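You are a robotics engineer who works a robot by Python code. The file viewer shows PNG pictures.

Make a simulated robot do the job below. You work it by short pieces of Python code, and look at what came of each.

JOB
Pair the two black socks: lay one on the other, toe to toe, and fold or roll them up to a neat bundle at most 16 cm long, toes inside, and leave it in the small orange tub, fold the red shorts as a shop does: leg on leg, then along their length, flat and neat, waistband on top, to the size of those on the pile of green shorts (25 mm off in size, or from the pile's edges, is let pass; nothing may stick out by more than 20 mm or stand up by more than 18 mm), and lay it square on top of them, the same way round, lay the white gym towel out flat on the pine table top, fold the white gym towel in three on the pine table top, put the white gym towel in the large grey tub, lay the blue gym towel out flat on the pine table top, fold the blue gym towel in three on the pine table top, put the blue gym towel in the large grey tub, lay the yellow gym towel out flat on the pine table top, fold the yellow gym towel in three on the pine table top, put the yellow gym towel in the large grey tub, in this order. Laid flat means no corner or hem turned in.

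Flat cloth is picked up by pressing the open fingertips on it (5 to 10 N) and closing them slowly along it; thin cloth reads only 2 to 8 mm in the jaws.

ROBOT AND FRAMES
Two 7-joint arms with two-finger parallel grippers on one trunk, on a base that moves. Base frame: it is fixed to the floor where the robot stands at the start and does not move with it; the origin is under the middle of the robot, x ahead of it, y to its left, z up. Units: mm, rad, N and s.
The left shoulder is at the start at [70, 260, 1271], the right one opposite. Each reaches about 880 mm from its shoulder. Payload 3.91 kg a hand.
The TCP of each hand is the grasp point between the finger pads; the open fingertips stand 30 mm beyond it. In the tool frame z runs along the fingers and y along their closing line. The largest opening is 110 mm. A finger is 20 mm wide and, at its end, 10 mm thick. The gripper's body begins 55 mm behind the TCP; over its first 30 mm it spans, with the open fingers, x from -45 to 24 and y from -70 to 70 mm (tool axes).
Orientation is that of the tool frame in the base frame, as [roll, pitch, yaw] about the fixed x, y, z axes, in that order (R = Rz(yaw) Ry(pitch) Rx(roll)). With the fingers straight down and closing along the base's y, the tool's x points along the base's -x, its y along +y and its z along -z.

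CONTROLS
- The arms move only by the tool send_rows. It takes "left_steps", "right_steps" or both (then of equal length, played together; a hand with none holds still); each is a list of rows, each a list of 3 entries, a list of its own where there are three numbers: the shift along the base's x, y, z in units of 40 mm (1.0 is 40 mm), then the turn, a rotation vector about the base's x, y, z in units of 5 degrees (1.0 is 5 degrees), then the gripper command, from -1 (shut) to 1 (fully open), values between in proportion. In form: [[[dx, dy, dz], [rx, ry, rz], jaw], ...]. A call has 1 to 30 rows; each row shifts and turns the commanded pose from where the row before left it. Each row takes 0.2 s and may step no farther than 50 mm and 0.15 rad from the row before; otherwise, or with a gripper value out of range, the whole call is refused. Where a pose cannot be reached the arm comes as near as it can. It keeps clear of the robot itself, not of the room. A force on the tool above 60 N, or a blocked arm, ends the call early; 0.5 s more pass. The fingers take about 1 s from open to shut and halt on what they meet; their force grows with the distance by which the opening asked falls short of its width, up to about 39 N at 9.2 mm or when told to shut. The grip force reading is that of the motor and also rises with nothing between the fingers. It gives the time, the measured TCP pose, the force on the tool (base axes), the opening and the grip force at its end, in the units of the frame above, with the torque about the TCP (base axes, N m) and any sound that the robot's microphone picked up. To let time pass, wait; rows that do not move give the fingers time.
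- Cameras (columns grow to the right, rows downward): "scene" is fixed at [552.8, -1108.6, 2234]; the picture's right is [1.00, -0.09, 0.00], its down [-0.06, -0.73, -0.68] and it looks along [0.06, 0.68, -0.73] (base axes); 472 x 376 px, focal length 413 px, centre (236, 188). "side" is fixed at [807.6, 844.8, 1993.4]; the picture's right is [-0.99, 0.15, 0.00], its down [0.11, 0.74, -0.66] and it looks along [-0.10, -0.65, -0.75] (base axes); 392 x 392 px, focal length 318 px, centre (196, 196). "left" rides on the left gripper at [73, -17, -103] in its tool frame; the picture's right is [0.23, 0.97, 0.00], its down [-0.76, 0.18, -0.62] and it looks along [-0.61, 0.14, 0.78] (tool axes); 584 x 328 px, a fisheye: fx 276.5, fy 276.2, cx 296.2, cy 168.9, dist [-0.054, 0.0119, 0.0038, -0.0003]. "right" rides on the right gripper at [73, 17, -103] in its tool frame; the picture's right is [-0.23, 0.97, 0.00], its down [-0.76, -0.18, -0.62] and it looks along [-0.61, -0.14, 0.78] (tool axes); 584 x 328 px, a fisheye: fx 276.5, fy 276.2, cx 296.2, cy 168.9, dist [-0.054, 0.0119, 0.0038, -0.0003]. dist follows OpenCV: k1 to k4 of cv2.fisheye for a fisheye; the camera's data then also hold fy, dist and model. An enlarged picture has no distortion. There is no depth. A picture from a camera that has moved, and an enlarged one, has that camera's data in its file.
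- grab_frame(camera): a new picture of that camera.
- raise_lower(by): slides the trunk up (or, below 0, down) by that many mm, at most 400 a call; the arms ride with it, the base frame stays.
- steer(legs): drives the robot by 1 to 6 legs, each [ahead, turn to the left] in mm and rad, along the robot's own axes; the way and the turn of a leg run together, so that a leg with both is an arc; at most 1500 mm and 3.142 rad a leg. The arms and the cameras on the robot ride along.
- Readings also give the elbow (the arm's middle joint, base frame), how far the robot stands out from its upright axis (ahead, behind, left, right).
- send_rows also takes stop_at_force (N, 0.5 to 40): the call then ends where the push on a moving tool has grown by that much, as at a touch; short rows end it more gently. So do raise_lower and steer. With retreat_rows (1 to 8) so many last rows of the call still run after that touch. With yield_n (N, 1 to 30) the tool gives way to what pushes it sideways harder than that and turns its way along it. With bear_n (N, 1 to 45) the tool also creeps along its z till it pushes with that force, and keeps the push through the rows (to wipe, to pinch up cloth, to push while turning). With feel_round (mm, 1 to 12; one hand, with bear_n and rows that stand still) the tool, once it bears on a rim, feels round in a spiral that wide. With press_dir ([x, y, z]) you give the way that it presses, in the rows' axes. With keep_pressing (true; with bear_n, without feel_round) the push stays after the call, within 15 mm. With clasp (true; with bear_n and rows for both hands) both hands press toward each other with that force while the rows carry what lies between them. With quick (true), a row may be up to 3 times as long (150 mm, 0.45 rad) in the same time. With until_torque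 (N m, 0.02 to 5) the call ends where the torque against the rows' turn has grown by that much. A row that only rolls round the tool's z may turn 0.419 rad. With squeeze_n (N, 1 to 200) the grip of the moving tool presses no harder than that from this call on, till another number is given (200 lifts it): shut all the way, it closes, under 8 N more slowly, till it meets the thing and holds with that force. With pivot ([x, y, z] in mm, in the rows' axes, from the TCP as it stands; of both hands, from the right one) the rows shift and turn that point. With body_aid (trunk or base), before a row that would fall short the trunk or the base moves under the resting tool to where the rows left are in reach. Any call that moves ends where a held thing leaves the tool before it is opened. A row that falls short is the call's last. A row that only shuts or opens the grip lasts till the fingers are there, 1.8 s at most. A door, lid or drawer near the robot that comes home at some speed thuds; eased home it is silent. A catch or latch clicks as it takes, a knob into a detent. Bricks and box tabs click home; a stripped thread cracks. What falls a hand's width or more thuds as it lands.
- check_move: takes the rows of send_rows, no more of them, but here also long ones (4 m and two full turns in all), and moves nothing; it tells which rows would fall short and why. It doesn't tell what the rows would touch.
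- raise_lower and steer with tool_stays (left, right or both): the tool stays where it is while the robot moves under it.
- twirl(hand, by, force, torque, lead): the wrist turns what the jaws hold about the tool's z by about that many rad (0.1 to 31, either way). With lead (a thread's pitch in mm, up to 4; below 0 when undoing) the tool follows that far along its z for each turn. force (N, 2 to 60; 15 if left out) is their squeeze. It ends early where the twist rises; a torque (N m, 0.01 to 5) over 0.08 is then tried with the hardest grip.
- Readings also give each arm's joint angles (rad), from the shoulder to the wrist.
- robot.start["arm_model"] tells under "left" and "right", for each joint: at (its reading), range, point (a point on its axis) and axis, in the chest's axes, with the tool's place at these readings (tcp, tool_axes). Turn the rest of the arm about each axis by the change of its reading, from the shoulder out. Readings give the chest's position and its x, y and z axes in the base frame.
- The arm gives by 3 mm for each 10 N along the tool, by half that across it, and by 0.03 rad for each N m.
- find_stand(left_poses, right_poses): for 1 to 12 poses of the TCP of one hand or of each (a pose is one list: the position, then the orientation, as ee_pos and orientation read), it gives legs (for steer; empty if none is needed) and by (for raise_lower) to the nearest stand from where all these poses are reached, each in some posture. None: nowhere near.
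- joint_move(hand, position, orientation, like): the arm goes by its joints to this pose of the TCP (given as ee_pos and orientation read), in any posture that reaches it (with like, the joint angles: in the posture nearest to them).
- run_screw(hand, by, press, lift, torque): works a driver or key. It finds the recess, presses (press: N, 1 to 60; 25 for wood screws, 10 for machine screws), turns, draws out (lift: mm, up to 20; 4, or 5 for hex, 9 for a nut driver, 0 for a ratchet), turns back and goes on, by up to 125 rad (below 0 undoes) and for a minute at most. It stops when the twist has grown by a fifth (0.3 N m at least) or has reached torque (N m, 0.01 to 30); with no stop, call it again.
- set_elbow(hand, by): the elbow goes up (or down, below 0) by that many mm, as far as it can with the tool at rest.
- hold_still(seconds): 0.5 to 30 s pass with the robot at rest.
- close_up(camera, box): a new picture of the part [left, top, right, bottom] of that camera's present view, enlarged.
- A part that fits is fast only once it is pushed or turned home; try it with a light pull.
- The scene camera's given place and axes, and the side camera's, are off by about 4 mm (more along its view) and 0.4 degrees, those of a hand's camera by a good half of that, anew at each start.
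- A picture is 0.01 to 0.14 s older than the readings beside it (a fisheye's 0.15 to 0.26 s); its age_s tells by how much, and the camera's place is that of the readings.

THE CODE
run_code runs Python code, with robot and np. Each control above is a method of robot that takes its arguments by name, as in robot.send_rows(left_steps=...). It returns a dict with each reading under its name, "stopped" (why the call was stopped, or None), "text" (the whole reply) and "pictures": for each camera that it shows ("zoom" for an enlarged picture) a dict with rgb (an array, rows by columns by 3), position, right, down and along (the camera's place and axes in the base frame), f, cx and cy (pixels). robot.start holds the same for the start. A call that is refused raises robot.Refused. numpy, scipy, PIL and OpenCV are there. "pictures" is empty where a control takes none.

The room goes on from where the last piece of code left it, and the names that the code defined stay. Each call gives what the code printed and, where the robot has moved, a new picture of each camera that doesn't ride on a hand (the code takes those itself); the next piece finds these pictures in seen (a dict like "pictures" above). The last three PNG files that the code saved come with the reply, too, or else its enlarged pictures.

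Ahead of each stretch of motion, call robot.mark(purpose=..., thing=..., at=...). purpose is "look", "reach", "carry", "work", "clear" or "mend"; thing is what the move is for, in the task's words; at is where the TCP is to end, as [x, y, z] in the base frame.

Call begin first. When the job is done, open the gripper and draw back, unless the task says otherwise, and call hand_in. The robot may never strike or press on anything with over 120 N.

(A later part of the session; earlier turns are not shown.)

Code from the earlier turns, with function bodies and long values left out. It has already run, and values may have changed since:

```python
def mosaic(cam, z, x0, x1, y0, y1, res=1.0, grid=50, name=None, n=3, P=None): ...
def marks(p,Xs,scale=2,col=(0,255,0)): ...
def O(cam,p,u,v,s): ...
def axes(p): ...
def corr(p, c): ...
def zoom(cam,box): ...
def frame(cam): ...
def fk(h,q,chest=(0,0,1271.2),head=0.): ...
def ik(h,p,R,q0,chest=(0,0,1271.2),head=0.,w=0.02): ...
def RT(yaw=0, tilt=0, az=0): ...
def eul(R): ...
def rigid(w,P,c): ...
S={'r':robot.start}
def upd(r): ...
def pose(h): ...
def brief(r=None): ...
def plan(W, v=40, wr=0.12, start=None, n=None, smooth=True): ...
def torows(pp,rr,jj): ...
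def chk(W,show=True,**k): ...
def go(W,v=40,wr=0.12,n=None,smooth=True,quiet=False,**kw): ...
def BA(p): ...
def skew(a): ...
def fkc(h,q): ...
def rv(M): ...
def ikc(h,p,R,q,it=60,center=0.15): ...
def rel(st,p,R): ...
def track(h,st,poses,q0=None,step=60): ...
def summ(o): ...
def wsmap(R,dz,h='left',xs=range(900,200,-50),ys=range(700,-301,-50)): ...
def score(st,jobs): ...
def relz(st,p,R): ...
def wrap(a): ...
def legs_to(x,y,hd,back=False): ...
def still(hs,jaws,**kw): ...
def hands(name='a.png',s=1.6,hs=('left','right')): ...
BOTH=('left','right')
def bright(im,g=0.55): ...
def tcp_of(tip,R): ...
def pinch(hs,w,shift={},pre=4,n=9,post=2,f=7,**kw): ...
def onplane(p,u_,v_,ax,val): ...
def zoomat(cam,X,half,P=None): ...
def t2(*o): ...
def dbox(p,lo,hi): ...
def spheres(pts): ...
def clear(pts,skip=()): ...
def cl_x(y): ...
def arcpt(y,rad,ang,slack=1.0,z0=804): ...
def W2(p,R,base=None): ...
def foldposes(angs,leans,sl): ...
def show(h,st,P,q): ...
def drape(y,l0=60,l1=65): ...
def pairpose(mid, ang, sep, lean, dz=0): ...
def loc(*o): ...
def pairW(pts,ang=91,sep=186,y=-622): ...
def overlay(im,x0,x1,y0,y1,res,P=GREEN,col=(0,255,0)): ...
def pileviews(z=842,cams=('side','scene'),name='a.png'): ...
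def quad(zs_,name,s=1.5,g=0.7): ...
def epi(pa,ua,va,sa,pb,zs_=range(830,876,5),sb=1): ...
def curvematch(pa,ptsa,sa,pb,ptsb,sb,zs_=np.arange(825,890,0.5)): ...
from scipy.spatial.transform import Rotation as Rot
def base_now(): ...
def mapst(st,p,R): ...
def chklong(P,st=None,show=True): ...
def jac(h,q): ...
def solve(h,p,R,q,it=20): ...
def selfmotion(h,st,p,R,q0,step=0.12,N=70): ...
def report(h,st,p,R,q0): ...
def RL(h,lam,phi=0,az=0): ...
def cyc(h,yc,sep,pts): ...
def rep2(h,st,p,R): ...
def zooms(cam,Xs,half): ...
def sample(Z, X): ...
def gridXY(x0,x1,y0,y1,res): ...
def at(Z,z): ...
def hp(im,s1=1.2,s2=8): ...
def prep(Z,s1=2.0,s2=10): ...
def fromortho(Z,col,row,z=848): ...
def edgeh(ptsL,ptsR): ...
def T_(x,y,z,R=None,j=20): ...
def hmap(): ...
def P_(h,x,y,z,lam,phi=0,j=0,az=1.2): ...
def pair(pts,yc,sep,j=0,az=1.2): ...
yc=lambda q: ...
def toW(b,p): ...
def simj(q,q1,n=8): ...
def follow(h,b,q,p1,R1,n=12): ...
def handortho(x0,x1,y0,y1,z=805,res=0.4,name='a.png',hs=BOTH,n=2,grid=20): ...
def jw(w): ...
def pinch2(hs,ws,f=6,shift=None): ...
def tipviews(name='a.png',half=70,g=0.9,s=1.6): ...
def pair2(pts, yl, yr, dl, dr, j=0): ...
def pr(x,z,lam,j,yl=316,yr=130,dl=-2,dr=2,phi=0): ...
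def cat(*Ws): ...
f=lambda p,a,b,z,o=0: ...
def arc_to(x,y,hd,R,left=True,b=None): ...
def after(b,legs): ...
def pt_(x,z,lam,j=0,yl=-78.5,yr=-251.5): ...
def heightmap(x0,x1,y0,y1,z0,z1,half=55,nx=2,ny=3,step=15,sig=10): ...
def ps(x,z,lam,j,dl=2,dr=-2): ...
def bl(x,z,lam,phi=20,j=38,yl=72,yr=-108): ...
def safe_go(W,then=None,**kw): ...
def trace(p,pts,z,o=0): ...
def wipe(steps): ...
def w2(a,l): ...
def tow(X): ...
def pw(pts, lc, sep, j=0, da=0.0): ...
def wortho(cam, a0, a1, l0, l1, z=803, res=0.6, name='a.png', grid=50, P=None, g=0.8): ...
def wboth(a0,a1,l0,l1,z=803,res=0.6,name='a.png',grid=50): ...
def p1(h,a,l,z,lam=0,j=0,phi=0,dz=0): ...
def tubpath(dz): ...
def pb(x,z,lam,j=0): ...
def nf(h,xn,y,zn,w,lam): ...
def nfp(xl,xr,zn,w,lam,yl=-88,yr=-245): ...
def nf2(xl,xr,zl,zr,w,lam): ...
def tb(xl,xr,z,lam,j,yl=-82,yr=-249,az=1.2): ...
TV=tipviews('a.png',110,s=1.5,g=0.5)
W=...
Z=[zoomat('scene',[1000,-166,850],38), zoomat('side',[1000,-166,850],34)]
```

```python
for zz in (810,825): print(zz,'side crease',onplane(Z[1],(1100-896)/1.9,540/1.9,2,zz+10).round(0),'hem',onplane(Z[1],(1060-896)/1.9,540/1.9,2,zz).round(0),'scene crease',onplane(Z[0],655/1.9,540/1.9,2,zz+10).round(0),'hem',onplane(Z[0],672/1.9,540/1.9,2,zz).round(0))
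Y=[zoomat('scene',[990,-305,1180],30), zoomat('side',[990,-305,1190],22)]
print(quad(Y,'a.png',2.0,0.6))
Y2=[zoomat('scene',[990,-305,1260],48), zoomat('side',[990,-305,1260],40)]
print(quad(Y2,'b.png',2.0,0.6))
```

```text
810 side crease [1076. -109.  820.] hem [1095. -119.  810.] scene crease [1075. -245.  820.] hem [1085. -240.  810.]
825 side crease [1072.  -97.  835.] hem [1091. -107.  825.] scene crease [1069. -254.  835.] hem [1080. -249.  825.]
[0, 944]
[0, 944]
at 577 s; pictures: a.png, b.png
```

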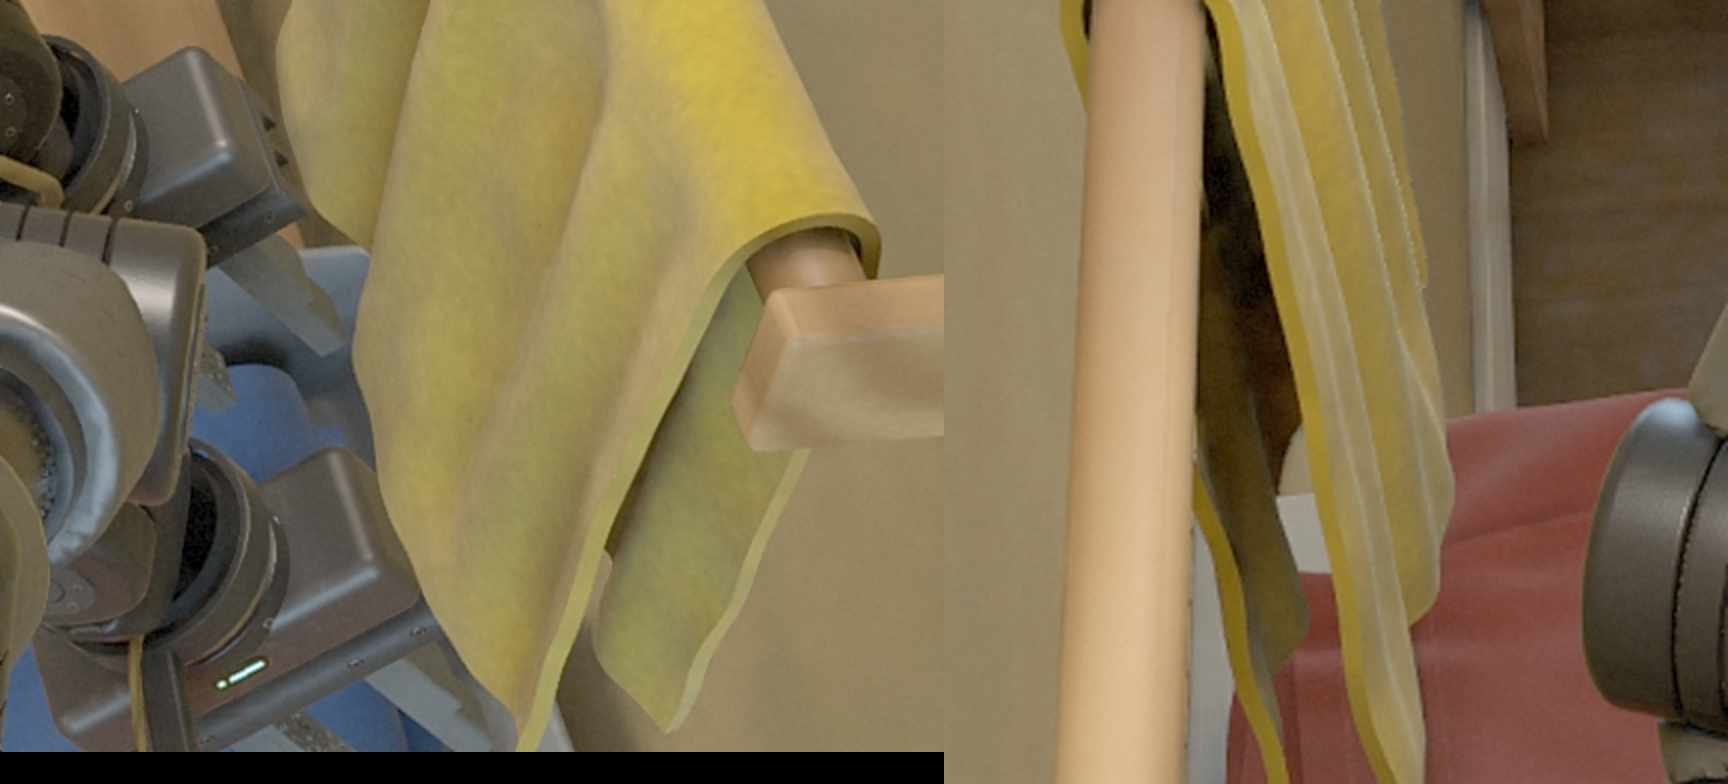

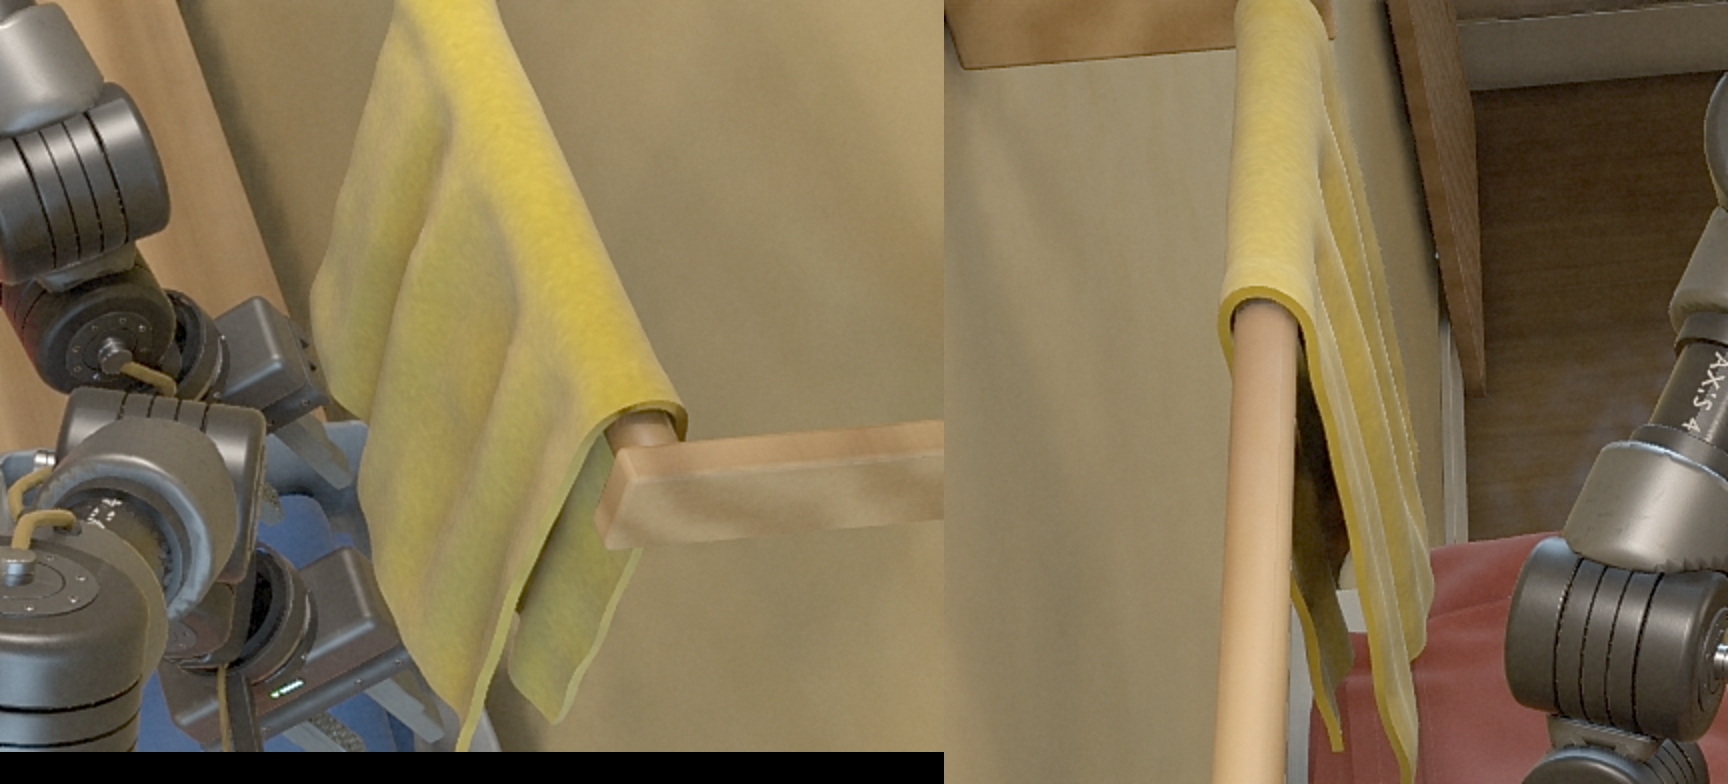

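```python
Y=[zoomat('scene',[990,-410,1160],14), zoomat('side',[985,-195,1160],12)]
print(quad(Y,'a.png',2.0,0.6))
b=base_now(); legs=[[-100,-0.22]]; e=after(b,legs); print(e); st=[e[0],e[1],e[2],1247]
def yl_(x,z,lam,phi=20,j=38,yl=-213,yr=-396,dx=4): return {'left':[P_('left',x-dx,yl,z,lam,phi,j)],'right':[P_('right',x+dx,yr,z,lam,phi,j)]}
Wy=cat(yl_(925,985,70,10),yl_(935,1060,108,18),yl_(962,1118,138),yl_(983,1150,140),yl_(983,1176,140),yl_(885,1184,134),yl_(868,1300,128),yl_(852,1480,120),yl_(845,1765,114))
# start of the path as it will be after the drive
chklong(Wy,st)
for h in BOTH:
    p,R=pose(h)[:2]; Rb=Rot.from_euler('z',e[2]-b[2]).as_matrix(); p2=Rb@(p-[b[0],b[1],0])+[e[0],e[1],0]; print(h,p2.round(0))
    T=track(h,st,[(p2,Rb@R)]+[(w[0],w[1]) for w in Wy[h]],q0=np.array(S['r'][h+'_joint angles']))
    for t in T: print(h,round(t['e'],1),t['m'].min().round(2),t['pts'][3:].round(0).tolist(),clear(t['pts'],skip=('blue',)))
```

```text
[0, 944]
[ 2.43030767e+02 -8.32616756e+01 -2.39000000e-01]
left hand would fall short: row 3, 4, 5, 6, 7, 8, 9 (row 3: joint 3, 6 at its end (1 is at the shoulder); short by 7.0 mm and 0.07 rad; another posture of the arm reaches the last pose; with body_aid the robot looks for a place from which the rows are in reach)
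left [ 908. -224.  933.]
left 0.0 0.37 [[732.0, 38.0, 1209.0], [787.0, -183.0, 1154.0], [788.0, -201.0, 1079.0], [823.0, -208.0, 1036.0]] (119, 'yellow1')
left 0.0 0.32 [[735.0, 89.0, 1155.0], [736.0, -143.0, 1125.0], [717.0, -179.0, 1059.0], [768.0, -188.0, 1041.0]] (176, 'yellow1')
left 0.0 0.18 [[724.0, 10.0, 1238.0], [722.0, -155.0, 1072.0], [731.0, -149.0, 995.0], [781.0, -165.0, 1012.0]] (186, 'yellow3')
left 12.1 0.0 [[684.0, -46.0, 1161.0], [788.0, -199.0, 1018.0], [816.0, -147.0, 969.0], [852.0, -164.0, 1006.0]] (139, 'yellow3')
left 42.5 0.0 [[689.0, -44.0, 1173.0], [806.0, -197.0, 1040.0], [835.0, -144.0, 991.0], [869.0, -160.0, 1032.0]] (110, 'yellow3')
left 60.2 0.0 [[690.0, -46.0, 1186.0], [813.0, -201.0, 1060.0], [844.0, -149.0, 1011.0], [876.0, -163.0, 1053.0]] (89, 'yellow3')
left 62.5 0.0 [[709.0, -7.0, 1323.0], [724.0, -142.0, 1132.0], [739.0, -146.0, 1056.0], [779.0, -165.0, 1089.0]] (152, 'yellow3')
left 10.4 0.0 [[712.0, 60.0, 1390.0], [689.0, -125.0, 1248.0], [700.0, -141.0, 1173.0], [741.0, -159.0, 1205.0]] (181, 'yellow3')
left 0.0 0.14 [[700.0, 150.0, 1438.0], [662.0, -80.0, 1424.0], [667.0, -142.0, 1377.0], [713.0, -159.0, 1403.0]] (203, 'rail0')
left 0.0 0.46 [[659.0, 83.0, 1486.0], [646.0, -66.0, 1667.0], [651.0, -142.0, 1681.0], [698.0, -160.0, 1702.0]] (257, 'rail0')
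right [ 877. -378.  932.]
right 0.0 0.52 [[579.0, -537.0, 1207.0], [743.0, -379.0, 1150.0], [758.0, -354.0, 1078.0], [792.0, -361.0, 1036.0]] (161, 'yellow3')
right 0.0 0.8 [[497.0, -625.0, 1157.0], [673.0, -491.0, 1079.0], [726.0, -438.0, 1059.0], [777.0, -428.0, 1041.0]] (172, 'yellow3')
right 0.0 0.78 [[480.0, -592.0, 1064.0], [671.0, -492.0, 973.0], [741.0, -468.0, 995.0], [791.0, -450.0, 1011.0]] (179, 'yellow3')
right 0.0 0.56 [[537.0, -458.0, 1023.0], [758.0, -449.0, 947.0], [829.0, -474.0, 964.0], [863.0, -455.0, 1003.0]] (137, 'yellow3')
right 0.0 0.51 [[557.0, -447.0, 1045.0], [782.0, -451.0, 982.0], [856.0, -474.0, 992.0], [889.0, -454.0, 1031.0]] (100, 'yellow3')
right 0.0 0.55 [[551.0, -464.0, 1045.0], [781.0, -458.0, 1004.0], [856.0, -474.0, 1018.0], [889.0, -454.0, 1057.0]] (80, 'yellow3')
right 0.0 0.74 [[451.0, -560.0, 1002.0], [672.0, -483.0, 1008.0], [742.0, -474.0, 1040.0], [779.0, -455.0, 1076.0]] (158, 'yellow3')
right 0.0 0.73 [[457.0, -607.0, 1056.0], [654.0, -502.0, 1128.0], [711.0, -475.0, 1173.0], [751.0, -455.0, 1204.0]] (172, 'yellow3')
right 0.0 0.64 [[491.0, -640.0, 1193.0], [635.0, -525.0, 1337.0], [679.0, -475.0, 1377.0], [723.0, -455.0, 1402.0]] (199, 'rail3')
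right 0.0 0.73 [[493.0, -561.0, 1450.0], [601.0, -514.0, 1652.0], [662.0, -475.0, 1681.0], [709.0, -455.0, 1702.0]] (371, 'yellow3')
at 577 s; pictures: scene, side, a.png
```

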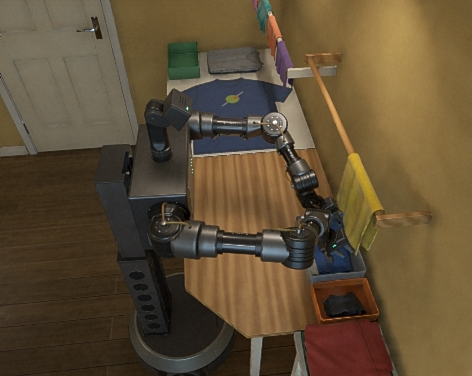

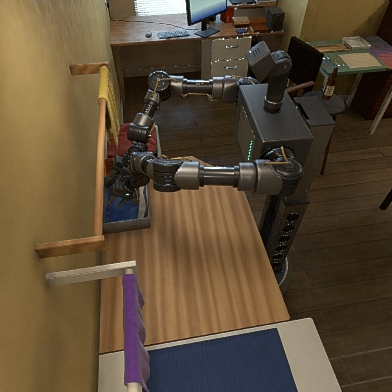

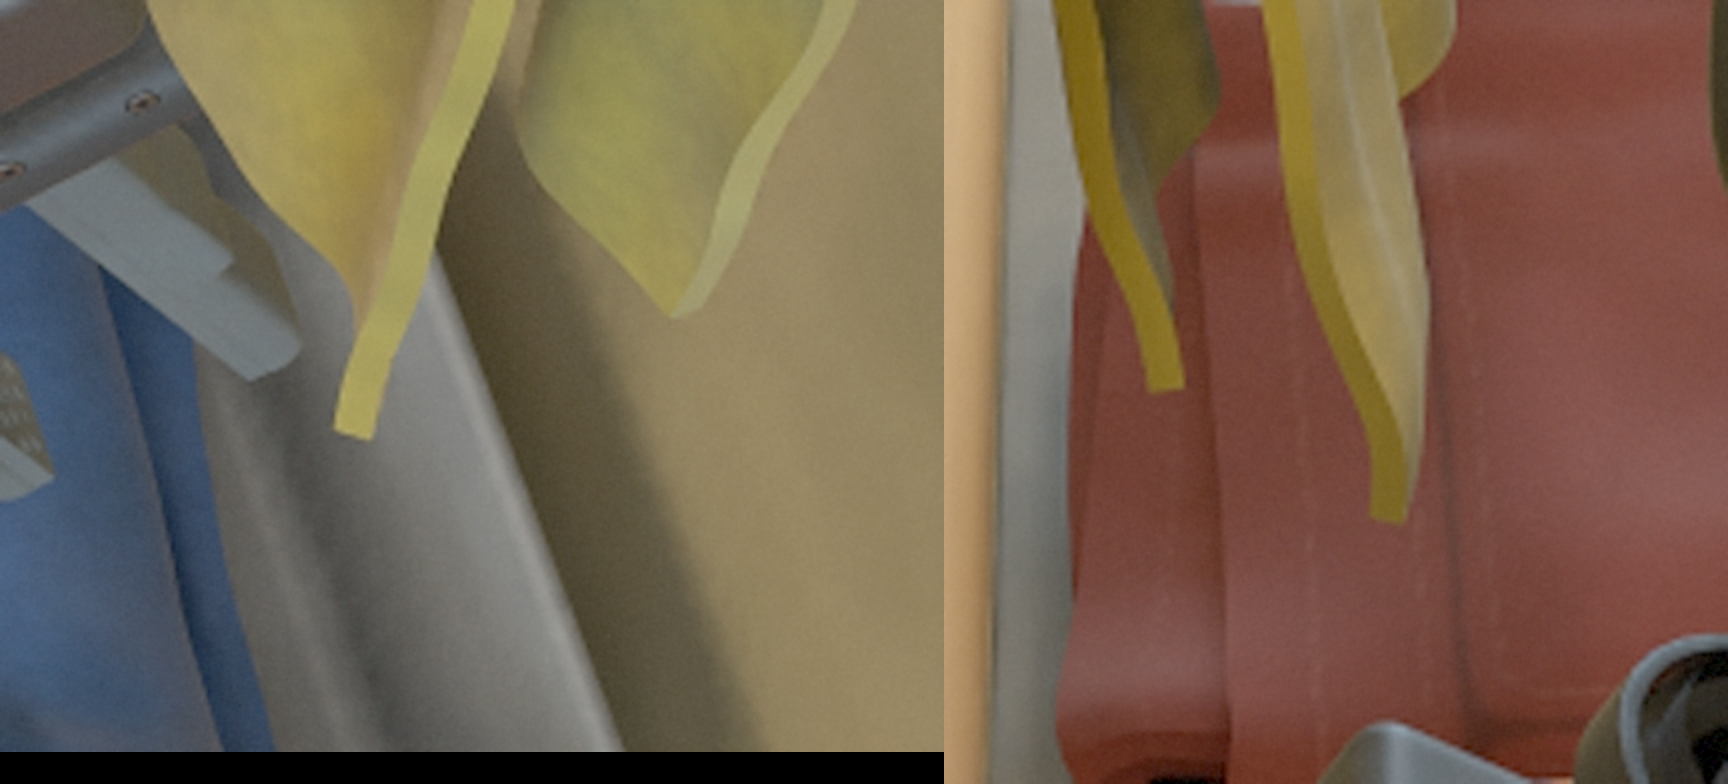

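```python
def yl2(x,z,lam,pl=20,pr_=20,j=38,yl=-213,yr=-396,dx=4): return {'left':[P_('left',x-dx,yl,z,lam,pl,j)],'right':[P_('right',x+dx,yr,z,lam,pr_,j)]}
for legs in ([[-100,-0.22]],[[-120,-0.22]],[[-130,-0.30]]):
    e=after(b,legs); st=[e[0],e[1],e[2],1247]
    for nm,pre in (('close',[yl2(860,1000,65,18,8,yl=-190,yr=-385),yl2(860,1080,100,28,14,yl=-180,yr=-380),yl2(900,1120,130,28,18,yl=-190,yr=-385)]),
                   ('wide',[yl2(880,1000,65,18,8,yl=-140,yr=-385),yl2(890,1080,100,25,14,yl=-110,yr=-380),yl2(920,1120,130,25,18,yl=-150,yr=-385)]),
                   ('high',[yl2(860,1060,65,18,8,yl=-190,yr=-385),yl2(860,1170,100,25,14,yl=-180,yr=-380),yl2(900,1150,130,25,18,yl=-190,yr=-385)])):
        for pl in (20,28):
            Wy=cat(*pre,yl2(962,1120,138,pl),yl2(983,1150,140,pl),yl2(983,1176,140,pl),yl2(885,1184,134,pl),yl2(868,1300,128,pl),yl2(852,1480,120,pl),yl2(845,1765,114,pl))
            print(legs,nm,pl,chklong(Wy,st,show=False)[:150])
```

```text
[[-100, -0.22]] close 20 left hand would fall short: row 3, 4, 5, 6, 7, 8, 9 (row 3: joint 3, 6 at its end (1 is at the shoulder); short by 22.0 mm and 0.209 rad; another post
[[-100, -0.22]] close 28 left hand would fall short: row 3, 4, 5, 6, 7, 8 (row 3: joint 3, 6 at its end (1 is at the shoulder); short by 22.0 mm and 0.209 rad; another posture
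[[-100, -0.22]] wide 20 left hand would fall short: row 3, 4, 5, 6, 7, 8, 9 (row 3: joint 3, 6 at its end (1 is at the shoulder); short by 30.0 mm and 0.279 rad; another post
[[-100, -0.22]] wide 28 left hand would fall short: row 3, 4, 5, 6, 7, 8 (row 3: joint 3, 6 at its end (1 is at the shoulder); short by 30.0 mm and 0.279 rad; another posture
[[-100, -0.22]] high 20 left hand would fall short: row 3, 4, 5, 6, 7, 8, 9 (row 3: joint 3, 6 at its end (1 is at the shoulder); short by 13.0 mm and 0.14 rad; another postu
[[-100, -0.22]] high 28 left hand would fall short: row 3, 4, 5, 6, 7, 8 (row 3: joint 3, 6 at its end (1 is at the shoulder); short by 13.0 mm and 0.14 rad; another posture 
[[-120, -0.22]] close 20 left hand would fall short: row 3, 4, 5, 6, 7 (row 3: joint 3, 6 at its end (1 is at the shoulder); short by 12.0 mm and 0.14 rad; another posture of 
[[-120, -0.22]] close 28 left hand would fall short: row 3, 4, 5, 6, 7 (row 3: joint 3, 6 at its end (1 is at the shoulder); short by 12.0 mm and 0.14 rad; another posture of 
[[-120, -0.22]] wide 20 left hand would fall short: row 3, 4, 5, 6, 7 (row 3: joint 3, 6 at its end (1 is at the shoulder); short by 24.0 mm and 0.209 rad; another posture of
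[[-120, -0.22]] wide 28 left hand would fall short: row 3, 4, 5, 6, 7 (row 3: joint 3, 6 at its end (1 is at the shoulder); short by 24.0 mm and 0.209 rad; another posture of
[[-120, -0.22]] high 20 left hand would fall short: row 3, 4, 5, 6, 7 (row 3: joint 3, 6 at its end (1 is at the shoulder); short by 6.0 mm and 0.07 rad; another posture of t
[[-120, -0.22]] high 28 left hand would fall short: row 3, 4, 5, 6, 7 (row 3: joint 3, 6 at its end (1 is at the shoulder); short by 6.0 mm and 0.07 rad; another posture of t
[[-130, -0.3]] close 20 left hand would fall short: row 3, 4, 5, 6, 7, 8 (row 3: joint 3, 6 at its end (1 is at the shoulder); short by 19.0 mm and 0.209 rad; another posture
[[-130, -0.3]] close 28 left hand would fall short: row 3, 4, 5, 6, 7, 8 (row 3: joint 3, 6 at its end (1 is at the shoulder); short by 19.0 mm and 0.209 rad; another posture
[[-130, -0.3]] wide 20 left hand would fall short: row 3, 4, 5, 6, 7, 8 (row 3: joint 3, 6 at its end (1 is at the shoulder); short by 28.0 mm and 0.279 rad; another posture
[[-130, -0.3]] wide 28 left hand would fall short: row 3, 4, 5, 6, 7, 8 (row 3: joint 3, 6 at its end (1 is at the shoulder); short by 28.0 mm and 0.279 rad; another posture
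[[-130, -0.3]] high 20 left hand would fall short: row 3, 4, 5, 6, 7, 8 (row 3: joint 3, 6 at its end (1 is at the shoulder); short by 13.0 mm and 0.122 rad; another posture
[[-130, -0.3]] high 28 left hand would fall short: row 3, 4, 5, 6, 7, 8 (row 3: joint 3, 6 at its end (1 is at the shoulder); short by 13.0 mm and 0.122 rad; another posture
at 577 s; pictures: scene, side
```

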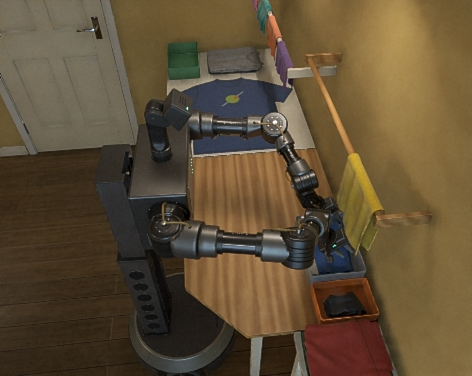

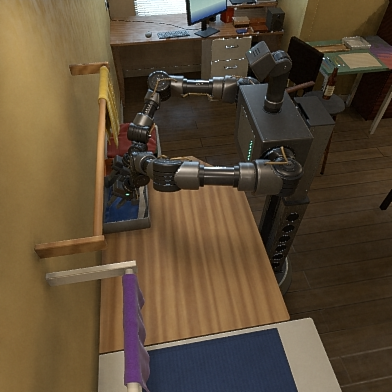

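```python
qb={'left':[0.94,0.21,-1.2,1.09,0.81,0.42,-0.87],'right':[0.95,0.4,-1.46,1.39,1.2,0.01,-1.12]}
for legs in ([[-100,-0.22]],[[-115,-0.22]],[[-100,-0.15]]):
    e=after(b,legs); st=[e[0],e[1],e[2],1247]; print(legs,e.round(2))
    Wy=cat(yl2(915,1060,90,20,15),yl2(962,1120,138),yl2(983,1176,140),yl2(885,1184,134))
    for h in BOTH:
        for w in Wy[h]: print('  ',h,w[0].round(0),report(h,st,w[0],w[1],qb[h]))
```

```text
[[-100, -0.22]] [ 2.4303e+02 -8.3260e+01 -2.4000e-01]
   left [ 883. -203. 1060.] q3 -1.78..-0.42 elbz -333..-183 best m 0.46 q [ 0.63  0.07 -1.06  1.73  1.   -0.71 -1.59] wr_y 42..77
   left [ 939. -203. 1099.] q3 -1.73..0.09 elbz -306..-214 best m 0.42 q [ 0.77  0.03 -1.13  1.02  1.04  0.32 -1.27] wr_y 81..112
   left [ 961. -203. 1154.] q3 -1.82..0.14 elbz -285..-174 best m 0.45 q [ 0.86  0.05 -1.12  1.05  1.    0.26 -1.28] wr_y 90..117
   left [ 861. -203. 1164.] q3 -1.63..-0.23 elbz -333..-211 best m 0.52 q [ 0.68  0.11 -1.1   1.61  0.95  0.04 -1.68] wr_y 71..77
   right [ 890. -404. 1060.] q3 -2.49..0.74 elbz -318..-6 best m 0.84 q [ 1.2   0.71 -1.69  1.67  0.47 -0.38 -0.33] wr_y -321..-281
   right [ 947. -407. 1099.] q3 -0.94..-0.84 elbz -241..-137 best m 0.57 q [ 0.84  0.17 -0.73  0.78  0.38  0.92 -0.97] wr_y -305..-201
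   right [ 969. -407. 1154.] q3 -0.74..-0.90 elbz -211..-110 best m 0.55 q [ 0.94  0.15 -0.74  0.74  0.39  0.89 -0.94] wr_y -296..-201
   right [ 869. -407. 1164.] q3 -2.07..0.90 elbz -304..-110 best m 0.91 q [ 0.76  0.5  -0.94  1.47  0.52  0.41 -0.9 ] wr_y -305..-285
[[-115, -0.22]] [228.19 -81.34  -0.24]
   left [ 883. -203. 1060.] q3 -2.30..-0.40 elbz -328..40 best m 0.48 q [ 0.65  0.08 -1.05  1.69  0.95 -0.71 -1.52] wr_y 12..125
   left [ 939. -203. 1099.] q3 -1.77..0.18 elbz -296..-209 best m 0.40 q [ 0.79 -0.01 -1.1   0.93  1.03  0.36 -1.23] wr_y 80..117
   left [ 961. -203. 1154.] q3 -1.94..0.22 elbz -274..-165 best m 0.43 q [ 0.91  0.02 -1.17  0.93  1.04  0.26 -1.19] wr_y 89..122
   left [ 861. -203. 1164.] q3 -1.62..-0.21 elbz -328..-208 best m 0.51 q [ 0.7   0.11 -1.09  1.56  0.93  0.05 -1.64] wr_y 72..79
   right [ 890. -404. 1060.] q3 -2.47..0.76 elbz -311..-8 best m 0.90 q [ 1.16  0.69 -1.59  1.61  0.4  -0.34 -0.35] wr_y -319..-276
   right [ 947. -407. 1099.] q3 -0.18..-0.73 elbz -222..-133 best m 0.53 q [ 0.88  0.13 -0.62  0.67  0.21  1.   -1.1 ] wr_y -292..-204
   right [ 969. -407. 1154.] q3 -0.27..-0.20 elbz -189..-104 best m 0.50 q [ 0.98  0.1  -0.6   0.62  0.16  0.98 -1.11] wr_y -282..-203
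   right [ 869. -407. 1164.] q3 -2.13..0.90 elbz -295..-106 best m 0.89 q [ 0.82  0.49 -1.01  1.39  0.58  0.42 -0.85] wr_y -305..-282
[[-100, -0.15]] [ 2.4253e+02 -8.6720e+01 -1.7000e-01]
   left [ 883. -203. 1060.] q3 -2.50..-0.45 elbz -327..49 best m 0.45 q [ 0.7   0.05 -1.16  1.67  0.98 -0.73 -1.48] wr_y -28..99
   left [ 939. -203. 1099.] q3 -1.86..0.00 elbz -293..-206 best m 0.33 q [ 0.84 -0.07 -1.26  0.85  1.13  0.3  -1.13] wr_y 46..81
   left [ 961. -203. 1154.] q3 -2.03..-0.02 elbz -271..-163 best m 0.36 q [ 0.93 -0.04 -1.26  0.88  1.08  0.24 -1.14] wr_y 53..88
   left [ 861. -203. 1164.] q3 -1.71..-0.32 elbz -326..-198 best m 0.47 q [ 0.74  0.06 -1.19  1.53  0.98  0.03 -1.61] wr_y 44..51
   right [ 890. -404. 1060.] q3 -2.50..0.89 elbz -326..-7 best m 0.77 q [ 1.24  0.8  -1.79  1.74  0.56 -0.43 -0.33] wr_y -353..-311
   right [ 947. -407. 1099.] q3 -1.01..0.04 elbz -261..-148 best m 0.69 q [ 0.81  0.29 -0.86  0.87  0.62  0.82 -0.8 ] wr_y -353..-244
   right [ 969. -407. 1154.] q3 -1.05..0.15 elbz -233..-126 best m 0.68 q [ 0.92  0.27 -0.9   0.83  0.65  0.77 -0.75] wr_y -346..-244
   right [ 869. -407. 1164.] q3 -2.09..0.91 elbz -315..-105 best m 0.96 q [ 0.68  0.57 -0.84  1.56  0.5   0.38 -0.94] wr_y -337..-319
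at 577 s; pictures: none, as the robot has not moved
```

```python
robot.mark(purpose="reach",thing="yellow gym towel",at=[943,-305,1100])
r=upd(robot.steer(legs=[[-105,-0.22]])); brief(r)
W=cat(yl2(938,985,62,10,6,j=34),yl2(948,1062,90,20,15))
r=safe_go(W,v=34)
Wn=cat(yl2(962,1120,138),yl2(983,1176,140))
print(chk(Wn,show=False,v=24)['text'])
for h in BOTH:
    p,R=pose(h)[:2]; print(h,report(h,base_now(),p,R,S['r'][h+'_joint angles']))
```

```text
t 578.9 stopped: None | base [237.7, -81.5, -0.242] chest z 1248.2
  left [903.0, -224.5, 931.1] [140.3  -0.3  78.6] F [0.9, 1.4, 0.6] w 30.2 gf 0.2 elb [721.0, 13.0, 1257.0] q [ 1.64 -0.06 -2.1   1.28 -0.96 -0.48  1.4 ]
  right [872.9, -378.3, 931.1] [-140.2    0.  -101.6] F [-0.3, 0.5, 0.4] w 29.9 gf 0.1 elb [586.0, -515.0, 1258.0] q [ 1.64  0.27 -2.09  1.49 -0.8  -0.54  1.13]
  >> stops so far: 2
t 582.2 stopped: None | base [237.6, -81.4, -0.242] chest z 1247.8
  left [915.2, -203.0, 1062.9] [90.   0.  71.1] F [0.4, 3.8, 1.2] w 36.1 gf 0.1 elb [716.0, 12.0, 1305.0] q [ 1.78 -0.08 -2.4   1.63 -0.92 -1.4   1.78]
  right [921.9, -404.3, 1062.9] [-89.8   0.1 -73.8] F [-0.6, 0.3, 0.7] w 39.0 gf 0.0 elb [520.0, -608.0, 1199.0] q [ 1.47  0.56 -2.14  1.5   0.65 -0.42 -0.04]
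  >> left joints allow a turn about the tool's z of: [5.236, -4.712] | right joints allow a turn about the tool's z of: [4.538, -3.142] | stops so far: 2
  off: {'left': [-0.4, 0.3, 0.9], 'right': [-1.3, 0.1, 0.9]} 10 rows
left hand would fall short: row 7, 9 (row 7: joint 3, 6 at its end (1 is at the shoulder); short by 4.0 mm and 0.052 rad; another posture of the arm reaches the last pose; with body_aid the robot looks for a place from which the rows are in reach)
left q3 -2.52..-0.33 elbz -321..62 best m 0.53 q [ 0.76  0.14 -1.15  1.62  0.93 -0.76 -1.35] wr_y 22..138
right q3 -2.49..0.75 elbz -299..-5 best m 0.99 q [ 1.14  0.64 -1.52  1.52  0.34 -0.3  -0.34] wr_y -311..-266
at 582 s; pictures: scene, side
```

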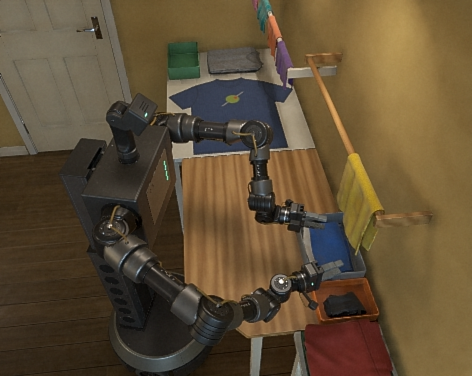

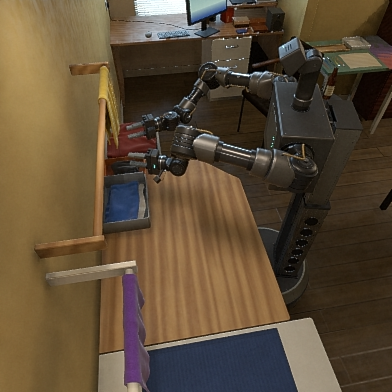

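```python
r=upd(robot.set_elbow(hand='left',by=-280)); brief(r)
Wn=cat(yl2(962,1120,138),yl2(983,1176,140))
print(chk(Wn,show=False,v=24)['text'])
r=safe_go(yl2(966,1122,139),v=24)
hands('a.png',1.7)
```

```text
t 584.9 stopped: None | base [237.7, -81.5, -0.242] chest z 1247.3
  left [915.1, -202.9, 1062.9] [90.   0.  71.1] F [0.4, 3.8, 1.3] w 36.1 gf 0.0 elb [741.0, 97.0, 1204.0] q [ 1.51  0.16 -2.35  1.6   1.12 -1.34 -0.34]
  right [922.2, -404.4, 1063.0] [-89.8   0.1 -73.8] F [-0.5, 0.3, 0.8] w 39.0 gf 0.0 elb [520.0, -608.0, 1199.0] q [ 1.48  0.56 -2.14  1.5   0.65 -0.42 -0.04]
  >> left hand out of reach, approached as far as the arm can: row 1 | stops so far: 2
every row is in reach
t 589.5 stopped: None | base [237.6, -81.5, -0.242] chest z 1248.9
  left [942.4, -202.9, 1100.4] [ 42.7 -14.8  77.8] F [-0.1, 4.8, 2.1] w 36.1 gf 0.2 elb [607.0, 58.0, 970.0] q [ 0.68 -0.03 -0.83  1.05  0.78  0.51 -1.46]
  right [951.5, -406.7, 1099.8] [-42.7 -15.  -75.4] F [-0.6, 0.1, 1.0] w 39.0 gf 0.0 elb [563.0, -413.0, 1054.0] q [ 0.98  0.01 -0.84  0.32  0.79  1.1  -0.58]
  >> left joints allow a turn about the tool's z of: [2.094, -2.618] | right joints allow a turn about the tool's z of: [5.061, -2.443] | stops so far: 2
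  off: {'left': [-0.9, 0.2, -0.3], 'right': [-0.2, -0.1, -0.9]} 8 rows
at 589 s; pictures: scene, side, a.png
```

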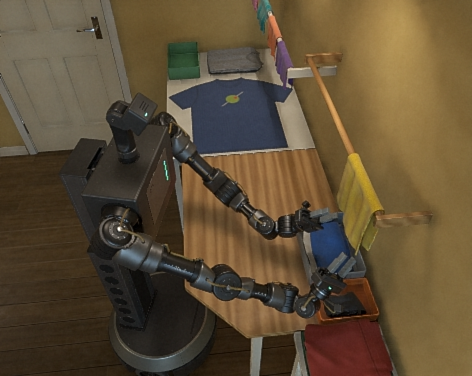

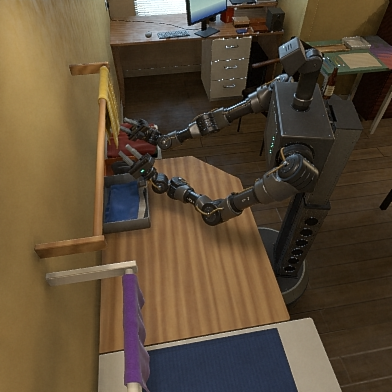

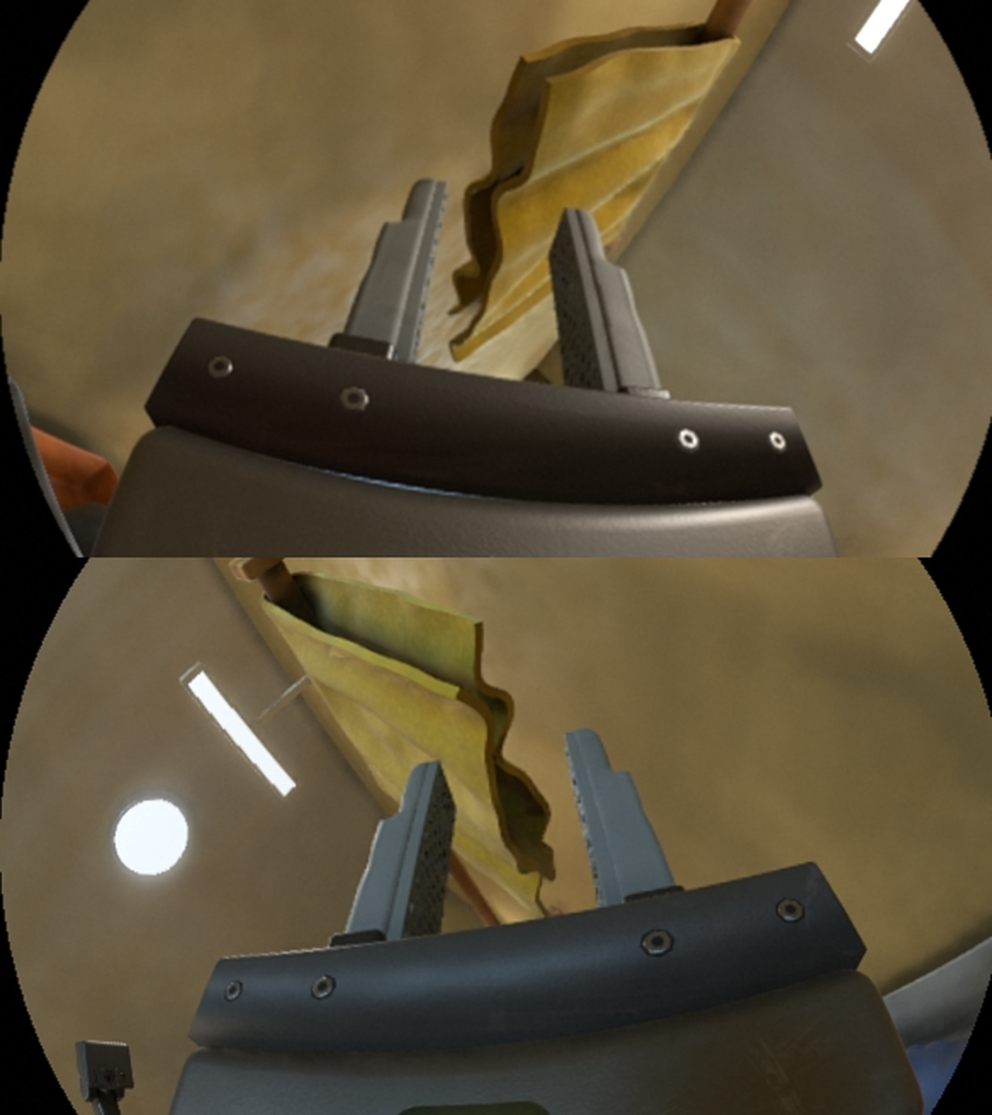

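```python
A=[zoomat('left',[985,-215,1160],55), zoomat('side',[985,-200,1160],12)]
print(quad(A,'a.png',1.7,0.6))
B=[zoomat('right',[995,-395,1160],55), zoomat('scene',[995,-405,1160],14)]
print(quad(B,'b.png',1.7,0.6))
```

```text
[0, 992]
[0, 992]
at 589 s; pictures: a.png, b.png
```

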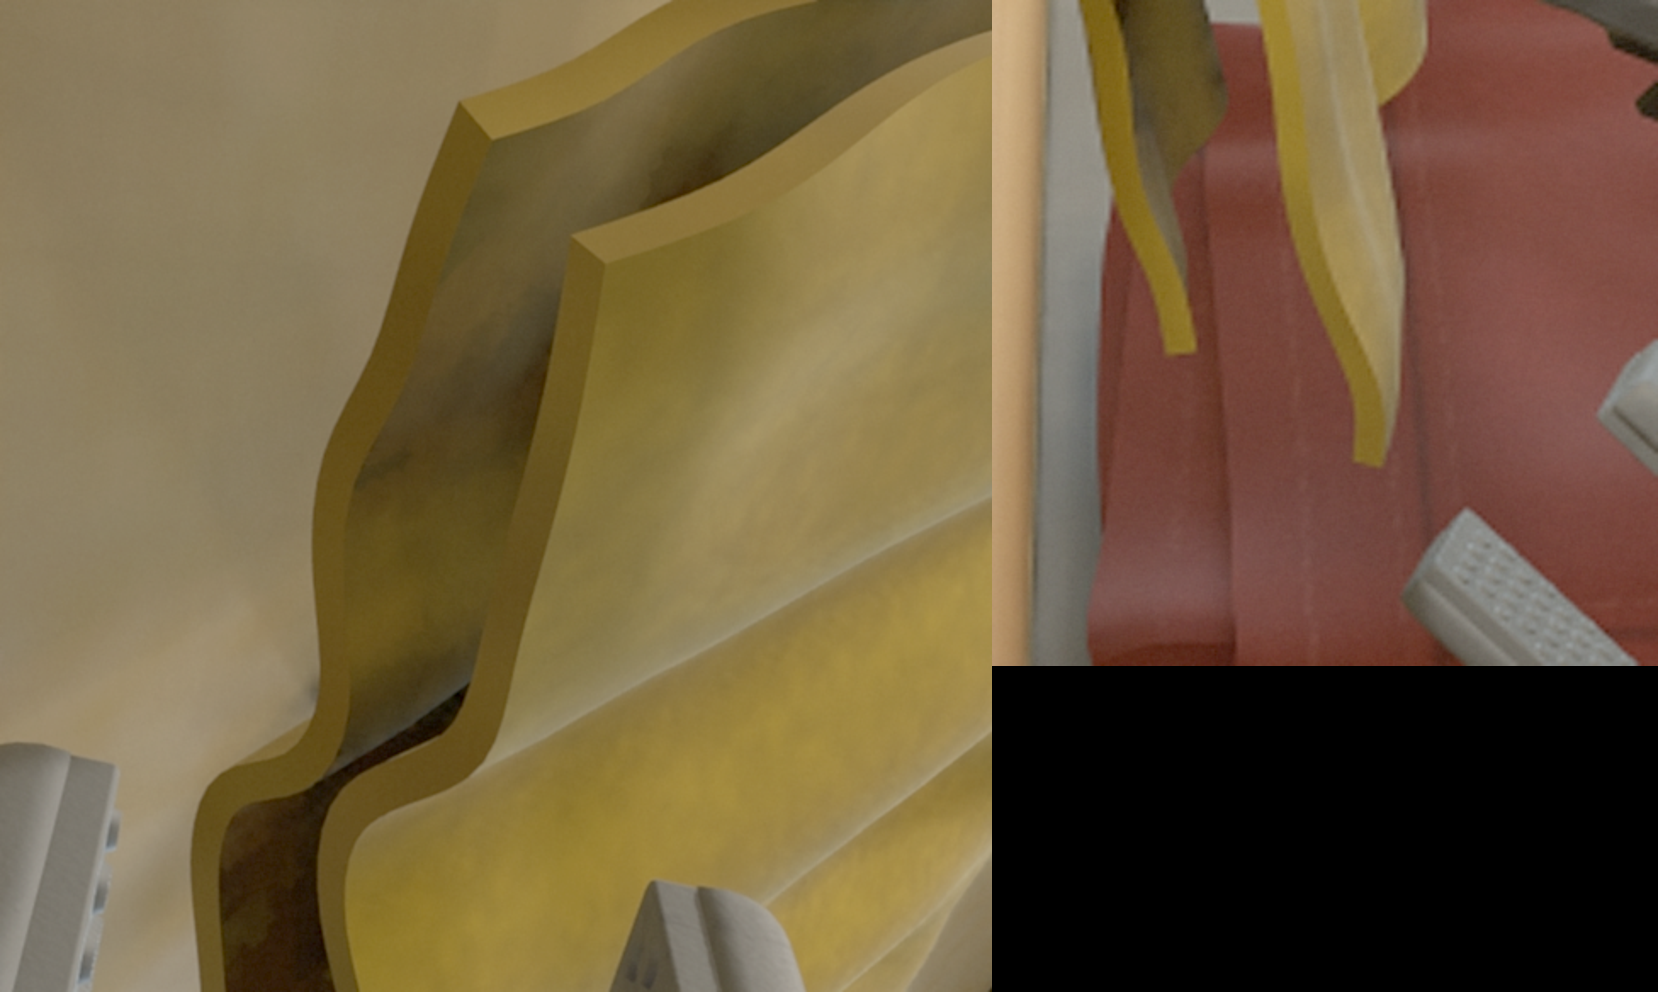

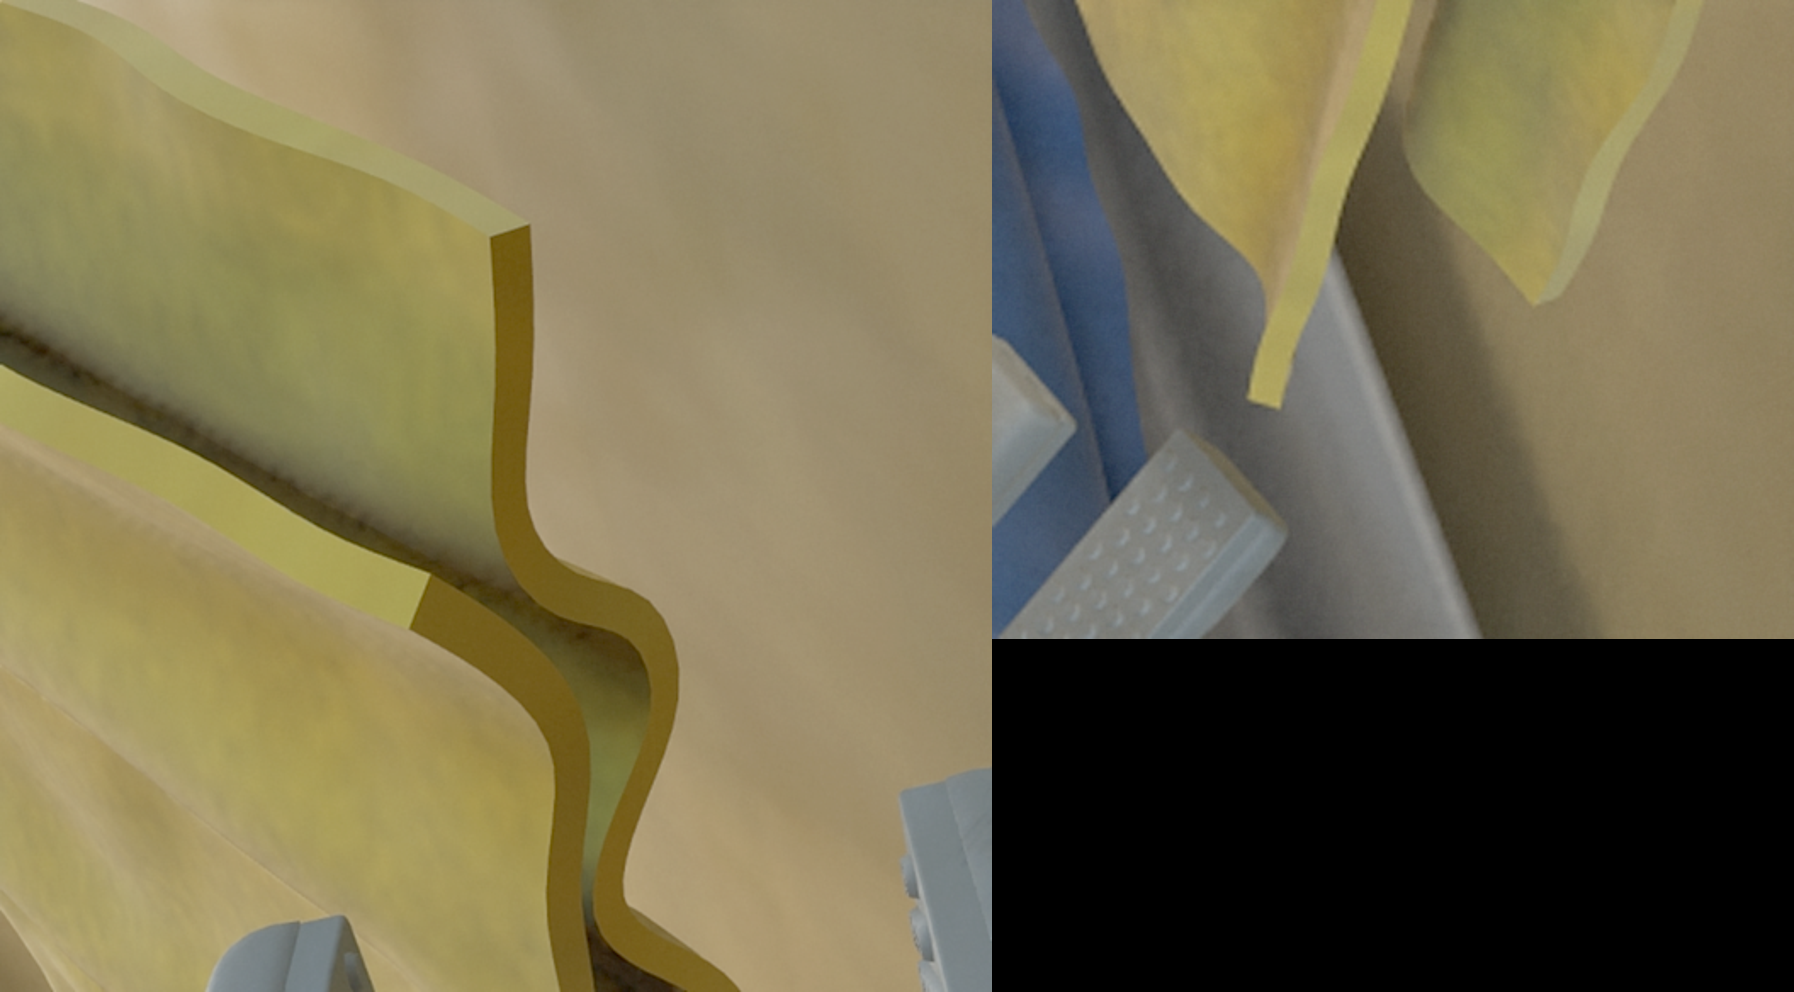

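```python
s=1.7
LF=t2((A[0],588,248,s),(A[1],1368-992,464,s)); LR=t2((A[0],477,120,s),(A[1],1180-992,353,s))
RF=t2((B[0],421,601,s),(B[1],1264-992,404,s)); RR=t2((B[0],510,231,s),(B[1],1546-992,301,s))
print('LF',LF,'LR',LR,'\nRF',RF,'RR',RR)
def tr(p,pts,z): return [onplane(p,u/s,v/s,2,z)[:2].round(0).tolist() for u,v in pts]
print('LF hem',tr(A[0],[(588,248),(570,400),(535,520),(500,640),(470,740),(400,785),(340,840),(335,950)],LF[0][2]))
print('LR hem',tr(A[0],[(477,120),(430,230),(390,360),(335,470),(330,600),(330,720),(260,785),(208,850)],LR[0][2]))
print('RF hem',tr(B[0],[(421,601),(490,645),(550,700),(572,780),(565,900),(575,985)],RF[0][2]))
print('RR hem',tr(B[0],[(510,231),(514,380),(510,500),(550,585),(640,615),(665,690),(630,800),(612,910),(700,980)],RR[0][2]))
```

```text
LF (array([ 980., -180., 1151.]), array([0.8, 0.8])) LR (array([1004., -189., 1168.]), array([1., 1.])) 
RF (array([ 979., -409., 1148.]), array([0.1, 0.1])) RR (array([1012., -411., 1171.]), array([0.2, 0.2]))
LF hem [[978.0, -180.0], [976.0, -190.0], [975.0, -201.0], [975.0, -213.0], [975.0, -224.0], [980.0, -234.0], [985.0, -245.0], [981.0, -259.0]]
LR hem [[1002.0, -189.0], [1004.0, -199.0], [1005.0, -212.0], [1008.0, -226.0], [1005.0, -240.0], [1001.0, -253.0], [1008.0, -269.0], [1014.0, -285.0]]
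RF hem [[979.0, -409.0], [983.0, -401.0], [986.0, -391.0], [986.0, -382.0], [981.0, -371.0], [978.0, -361.0]]
RR hem [[1012.0, -411.0], [1008.0, -400.0], [1003.0, -390.0], [1005.0, -379.0], [1014.0, -368.0], [1014.0, -357.0], [1005.0, -348.0], [998.0, -336.0], [1007.0, -314.0]]
at 589 s; pictures: none, as the robot has not moved
```

```python
robot.mark(purpose="reach",thing="yellow gym towel",at=[961,-295,1154])
def y3(xl,xr,zl,zr,lam=140,j=38): return {'left':[P_('left',xl,-204,zl,lam,20,j)],'right':[P_('right',xr,-387,zr,lam,20,j)]}
W=cat(y3(974,984,1142,1140),y3(974.5,985,1177,1174))
r=safe_go(W,v=[14,10])
tipviews('a.png',70,s=1.5,g=0.7)
Z=[zoomat('side',[985,-200,1165],14), zoomat('scene',[995,-400,1165],14)]
quad(Z,'b.png',1.9,0.6)
```

```text
t 591.0 stopped: None | base [237.7, -81.5, -0.242] chest z 1248.1
  left [956.2, -194.4, 1155.8] [ 41.7 -15.4  78.1] F [-0.2, 5.0, 2.0] w 36.1 gf 0.0 elb [631.0, 75.0, 986.0] q [ 0.75  0.03 -0.84  1.16  0.73  0.39 -1.49]
  right [967.1, -397.8, 1153.7] [-42.  -15.3 -75.6] F [-0.4, 0.0, 0.8] w 39.0 gf 0.0 elb [578.0, -411.0, 1079.0] q [ 1.06  0.   -1.    0.32  0.92  0.95 -0.43]
  >> left joints allow a turn about the tool's z of: [2.094, -2.967] | right joints allow a turn about the tool's z of: [5.061, -2.443] | stops so far: 2
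  off: {'left': [0.0, -0.3, 0.4], 'right': [0.0, -0.2, 1.3]} 6 rows
at 593 s; pictures: scene, side, a.png, b.png
```

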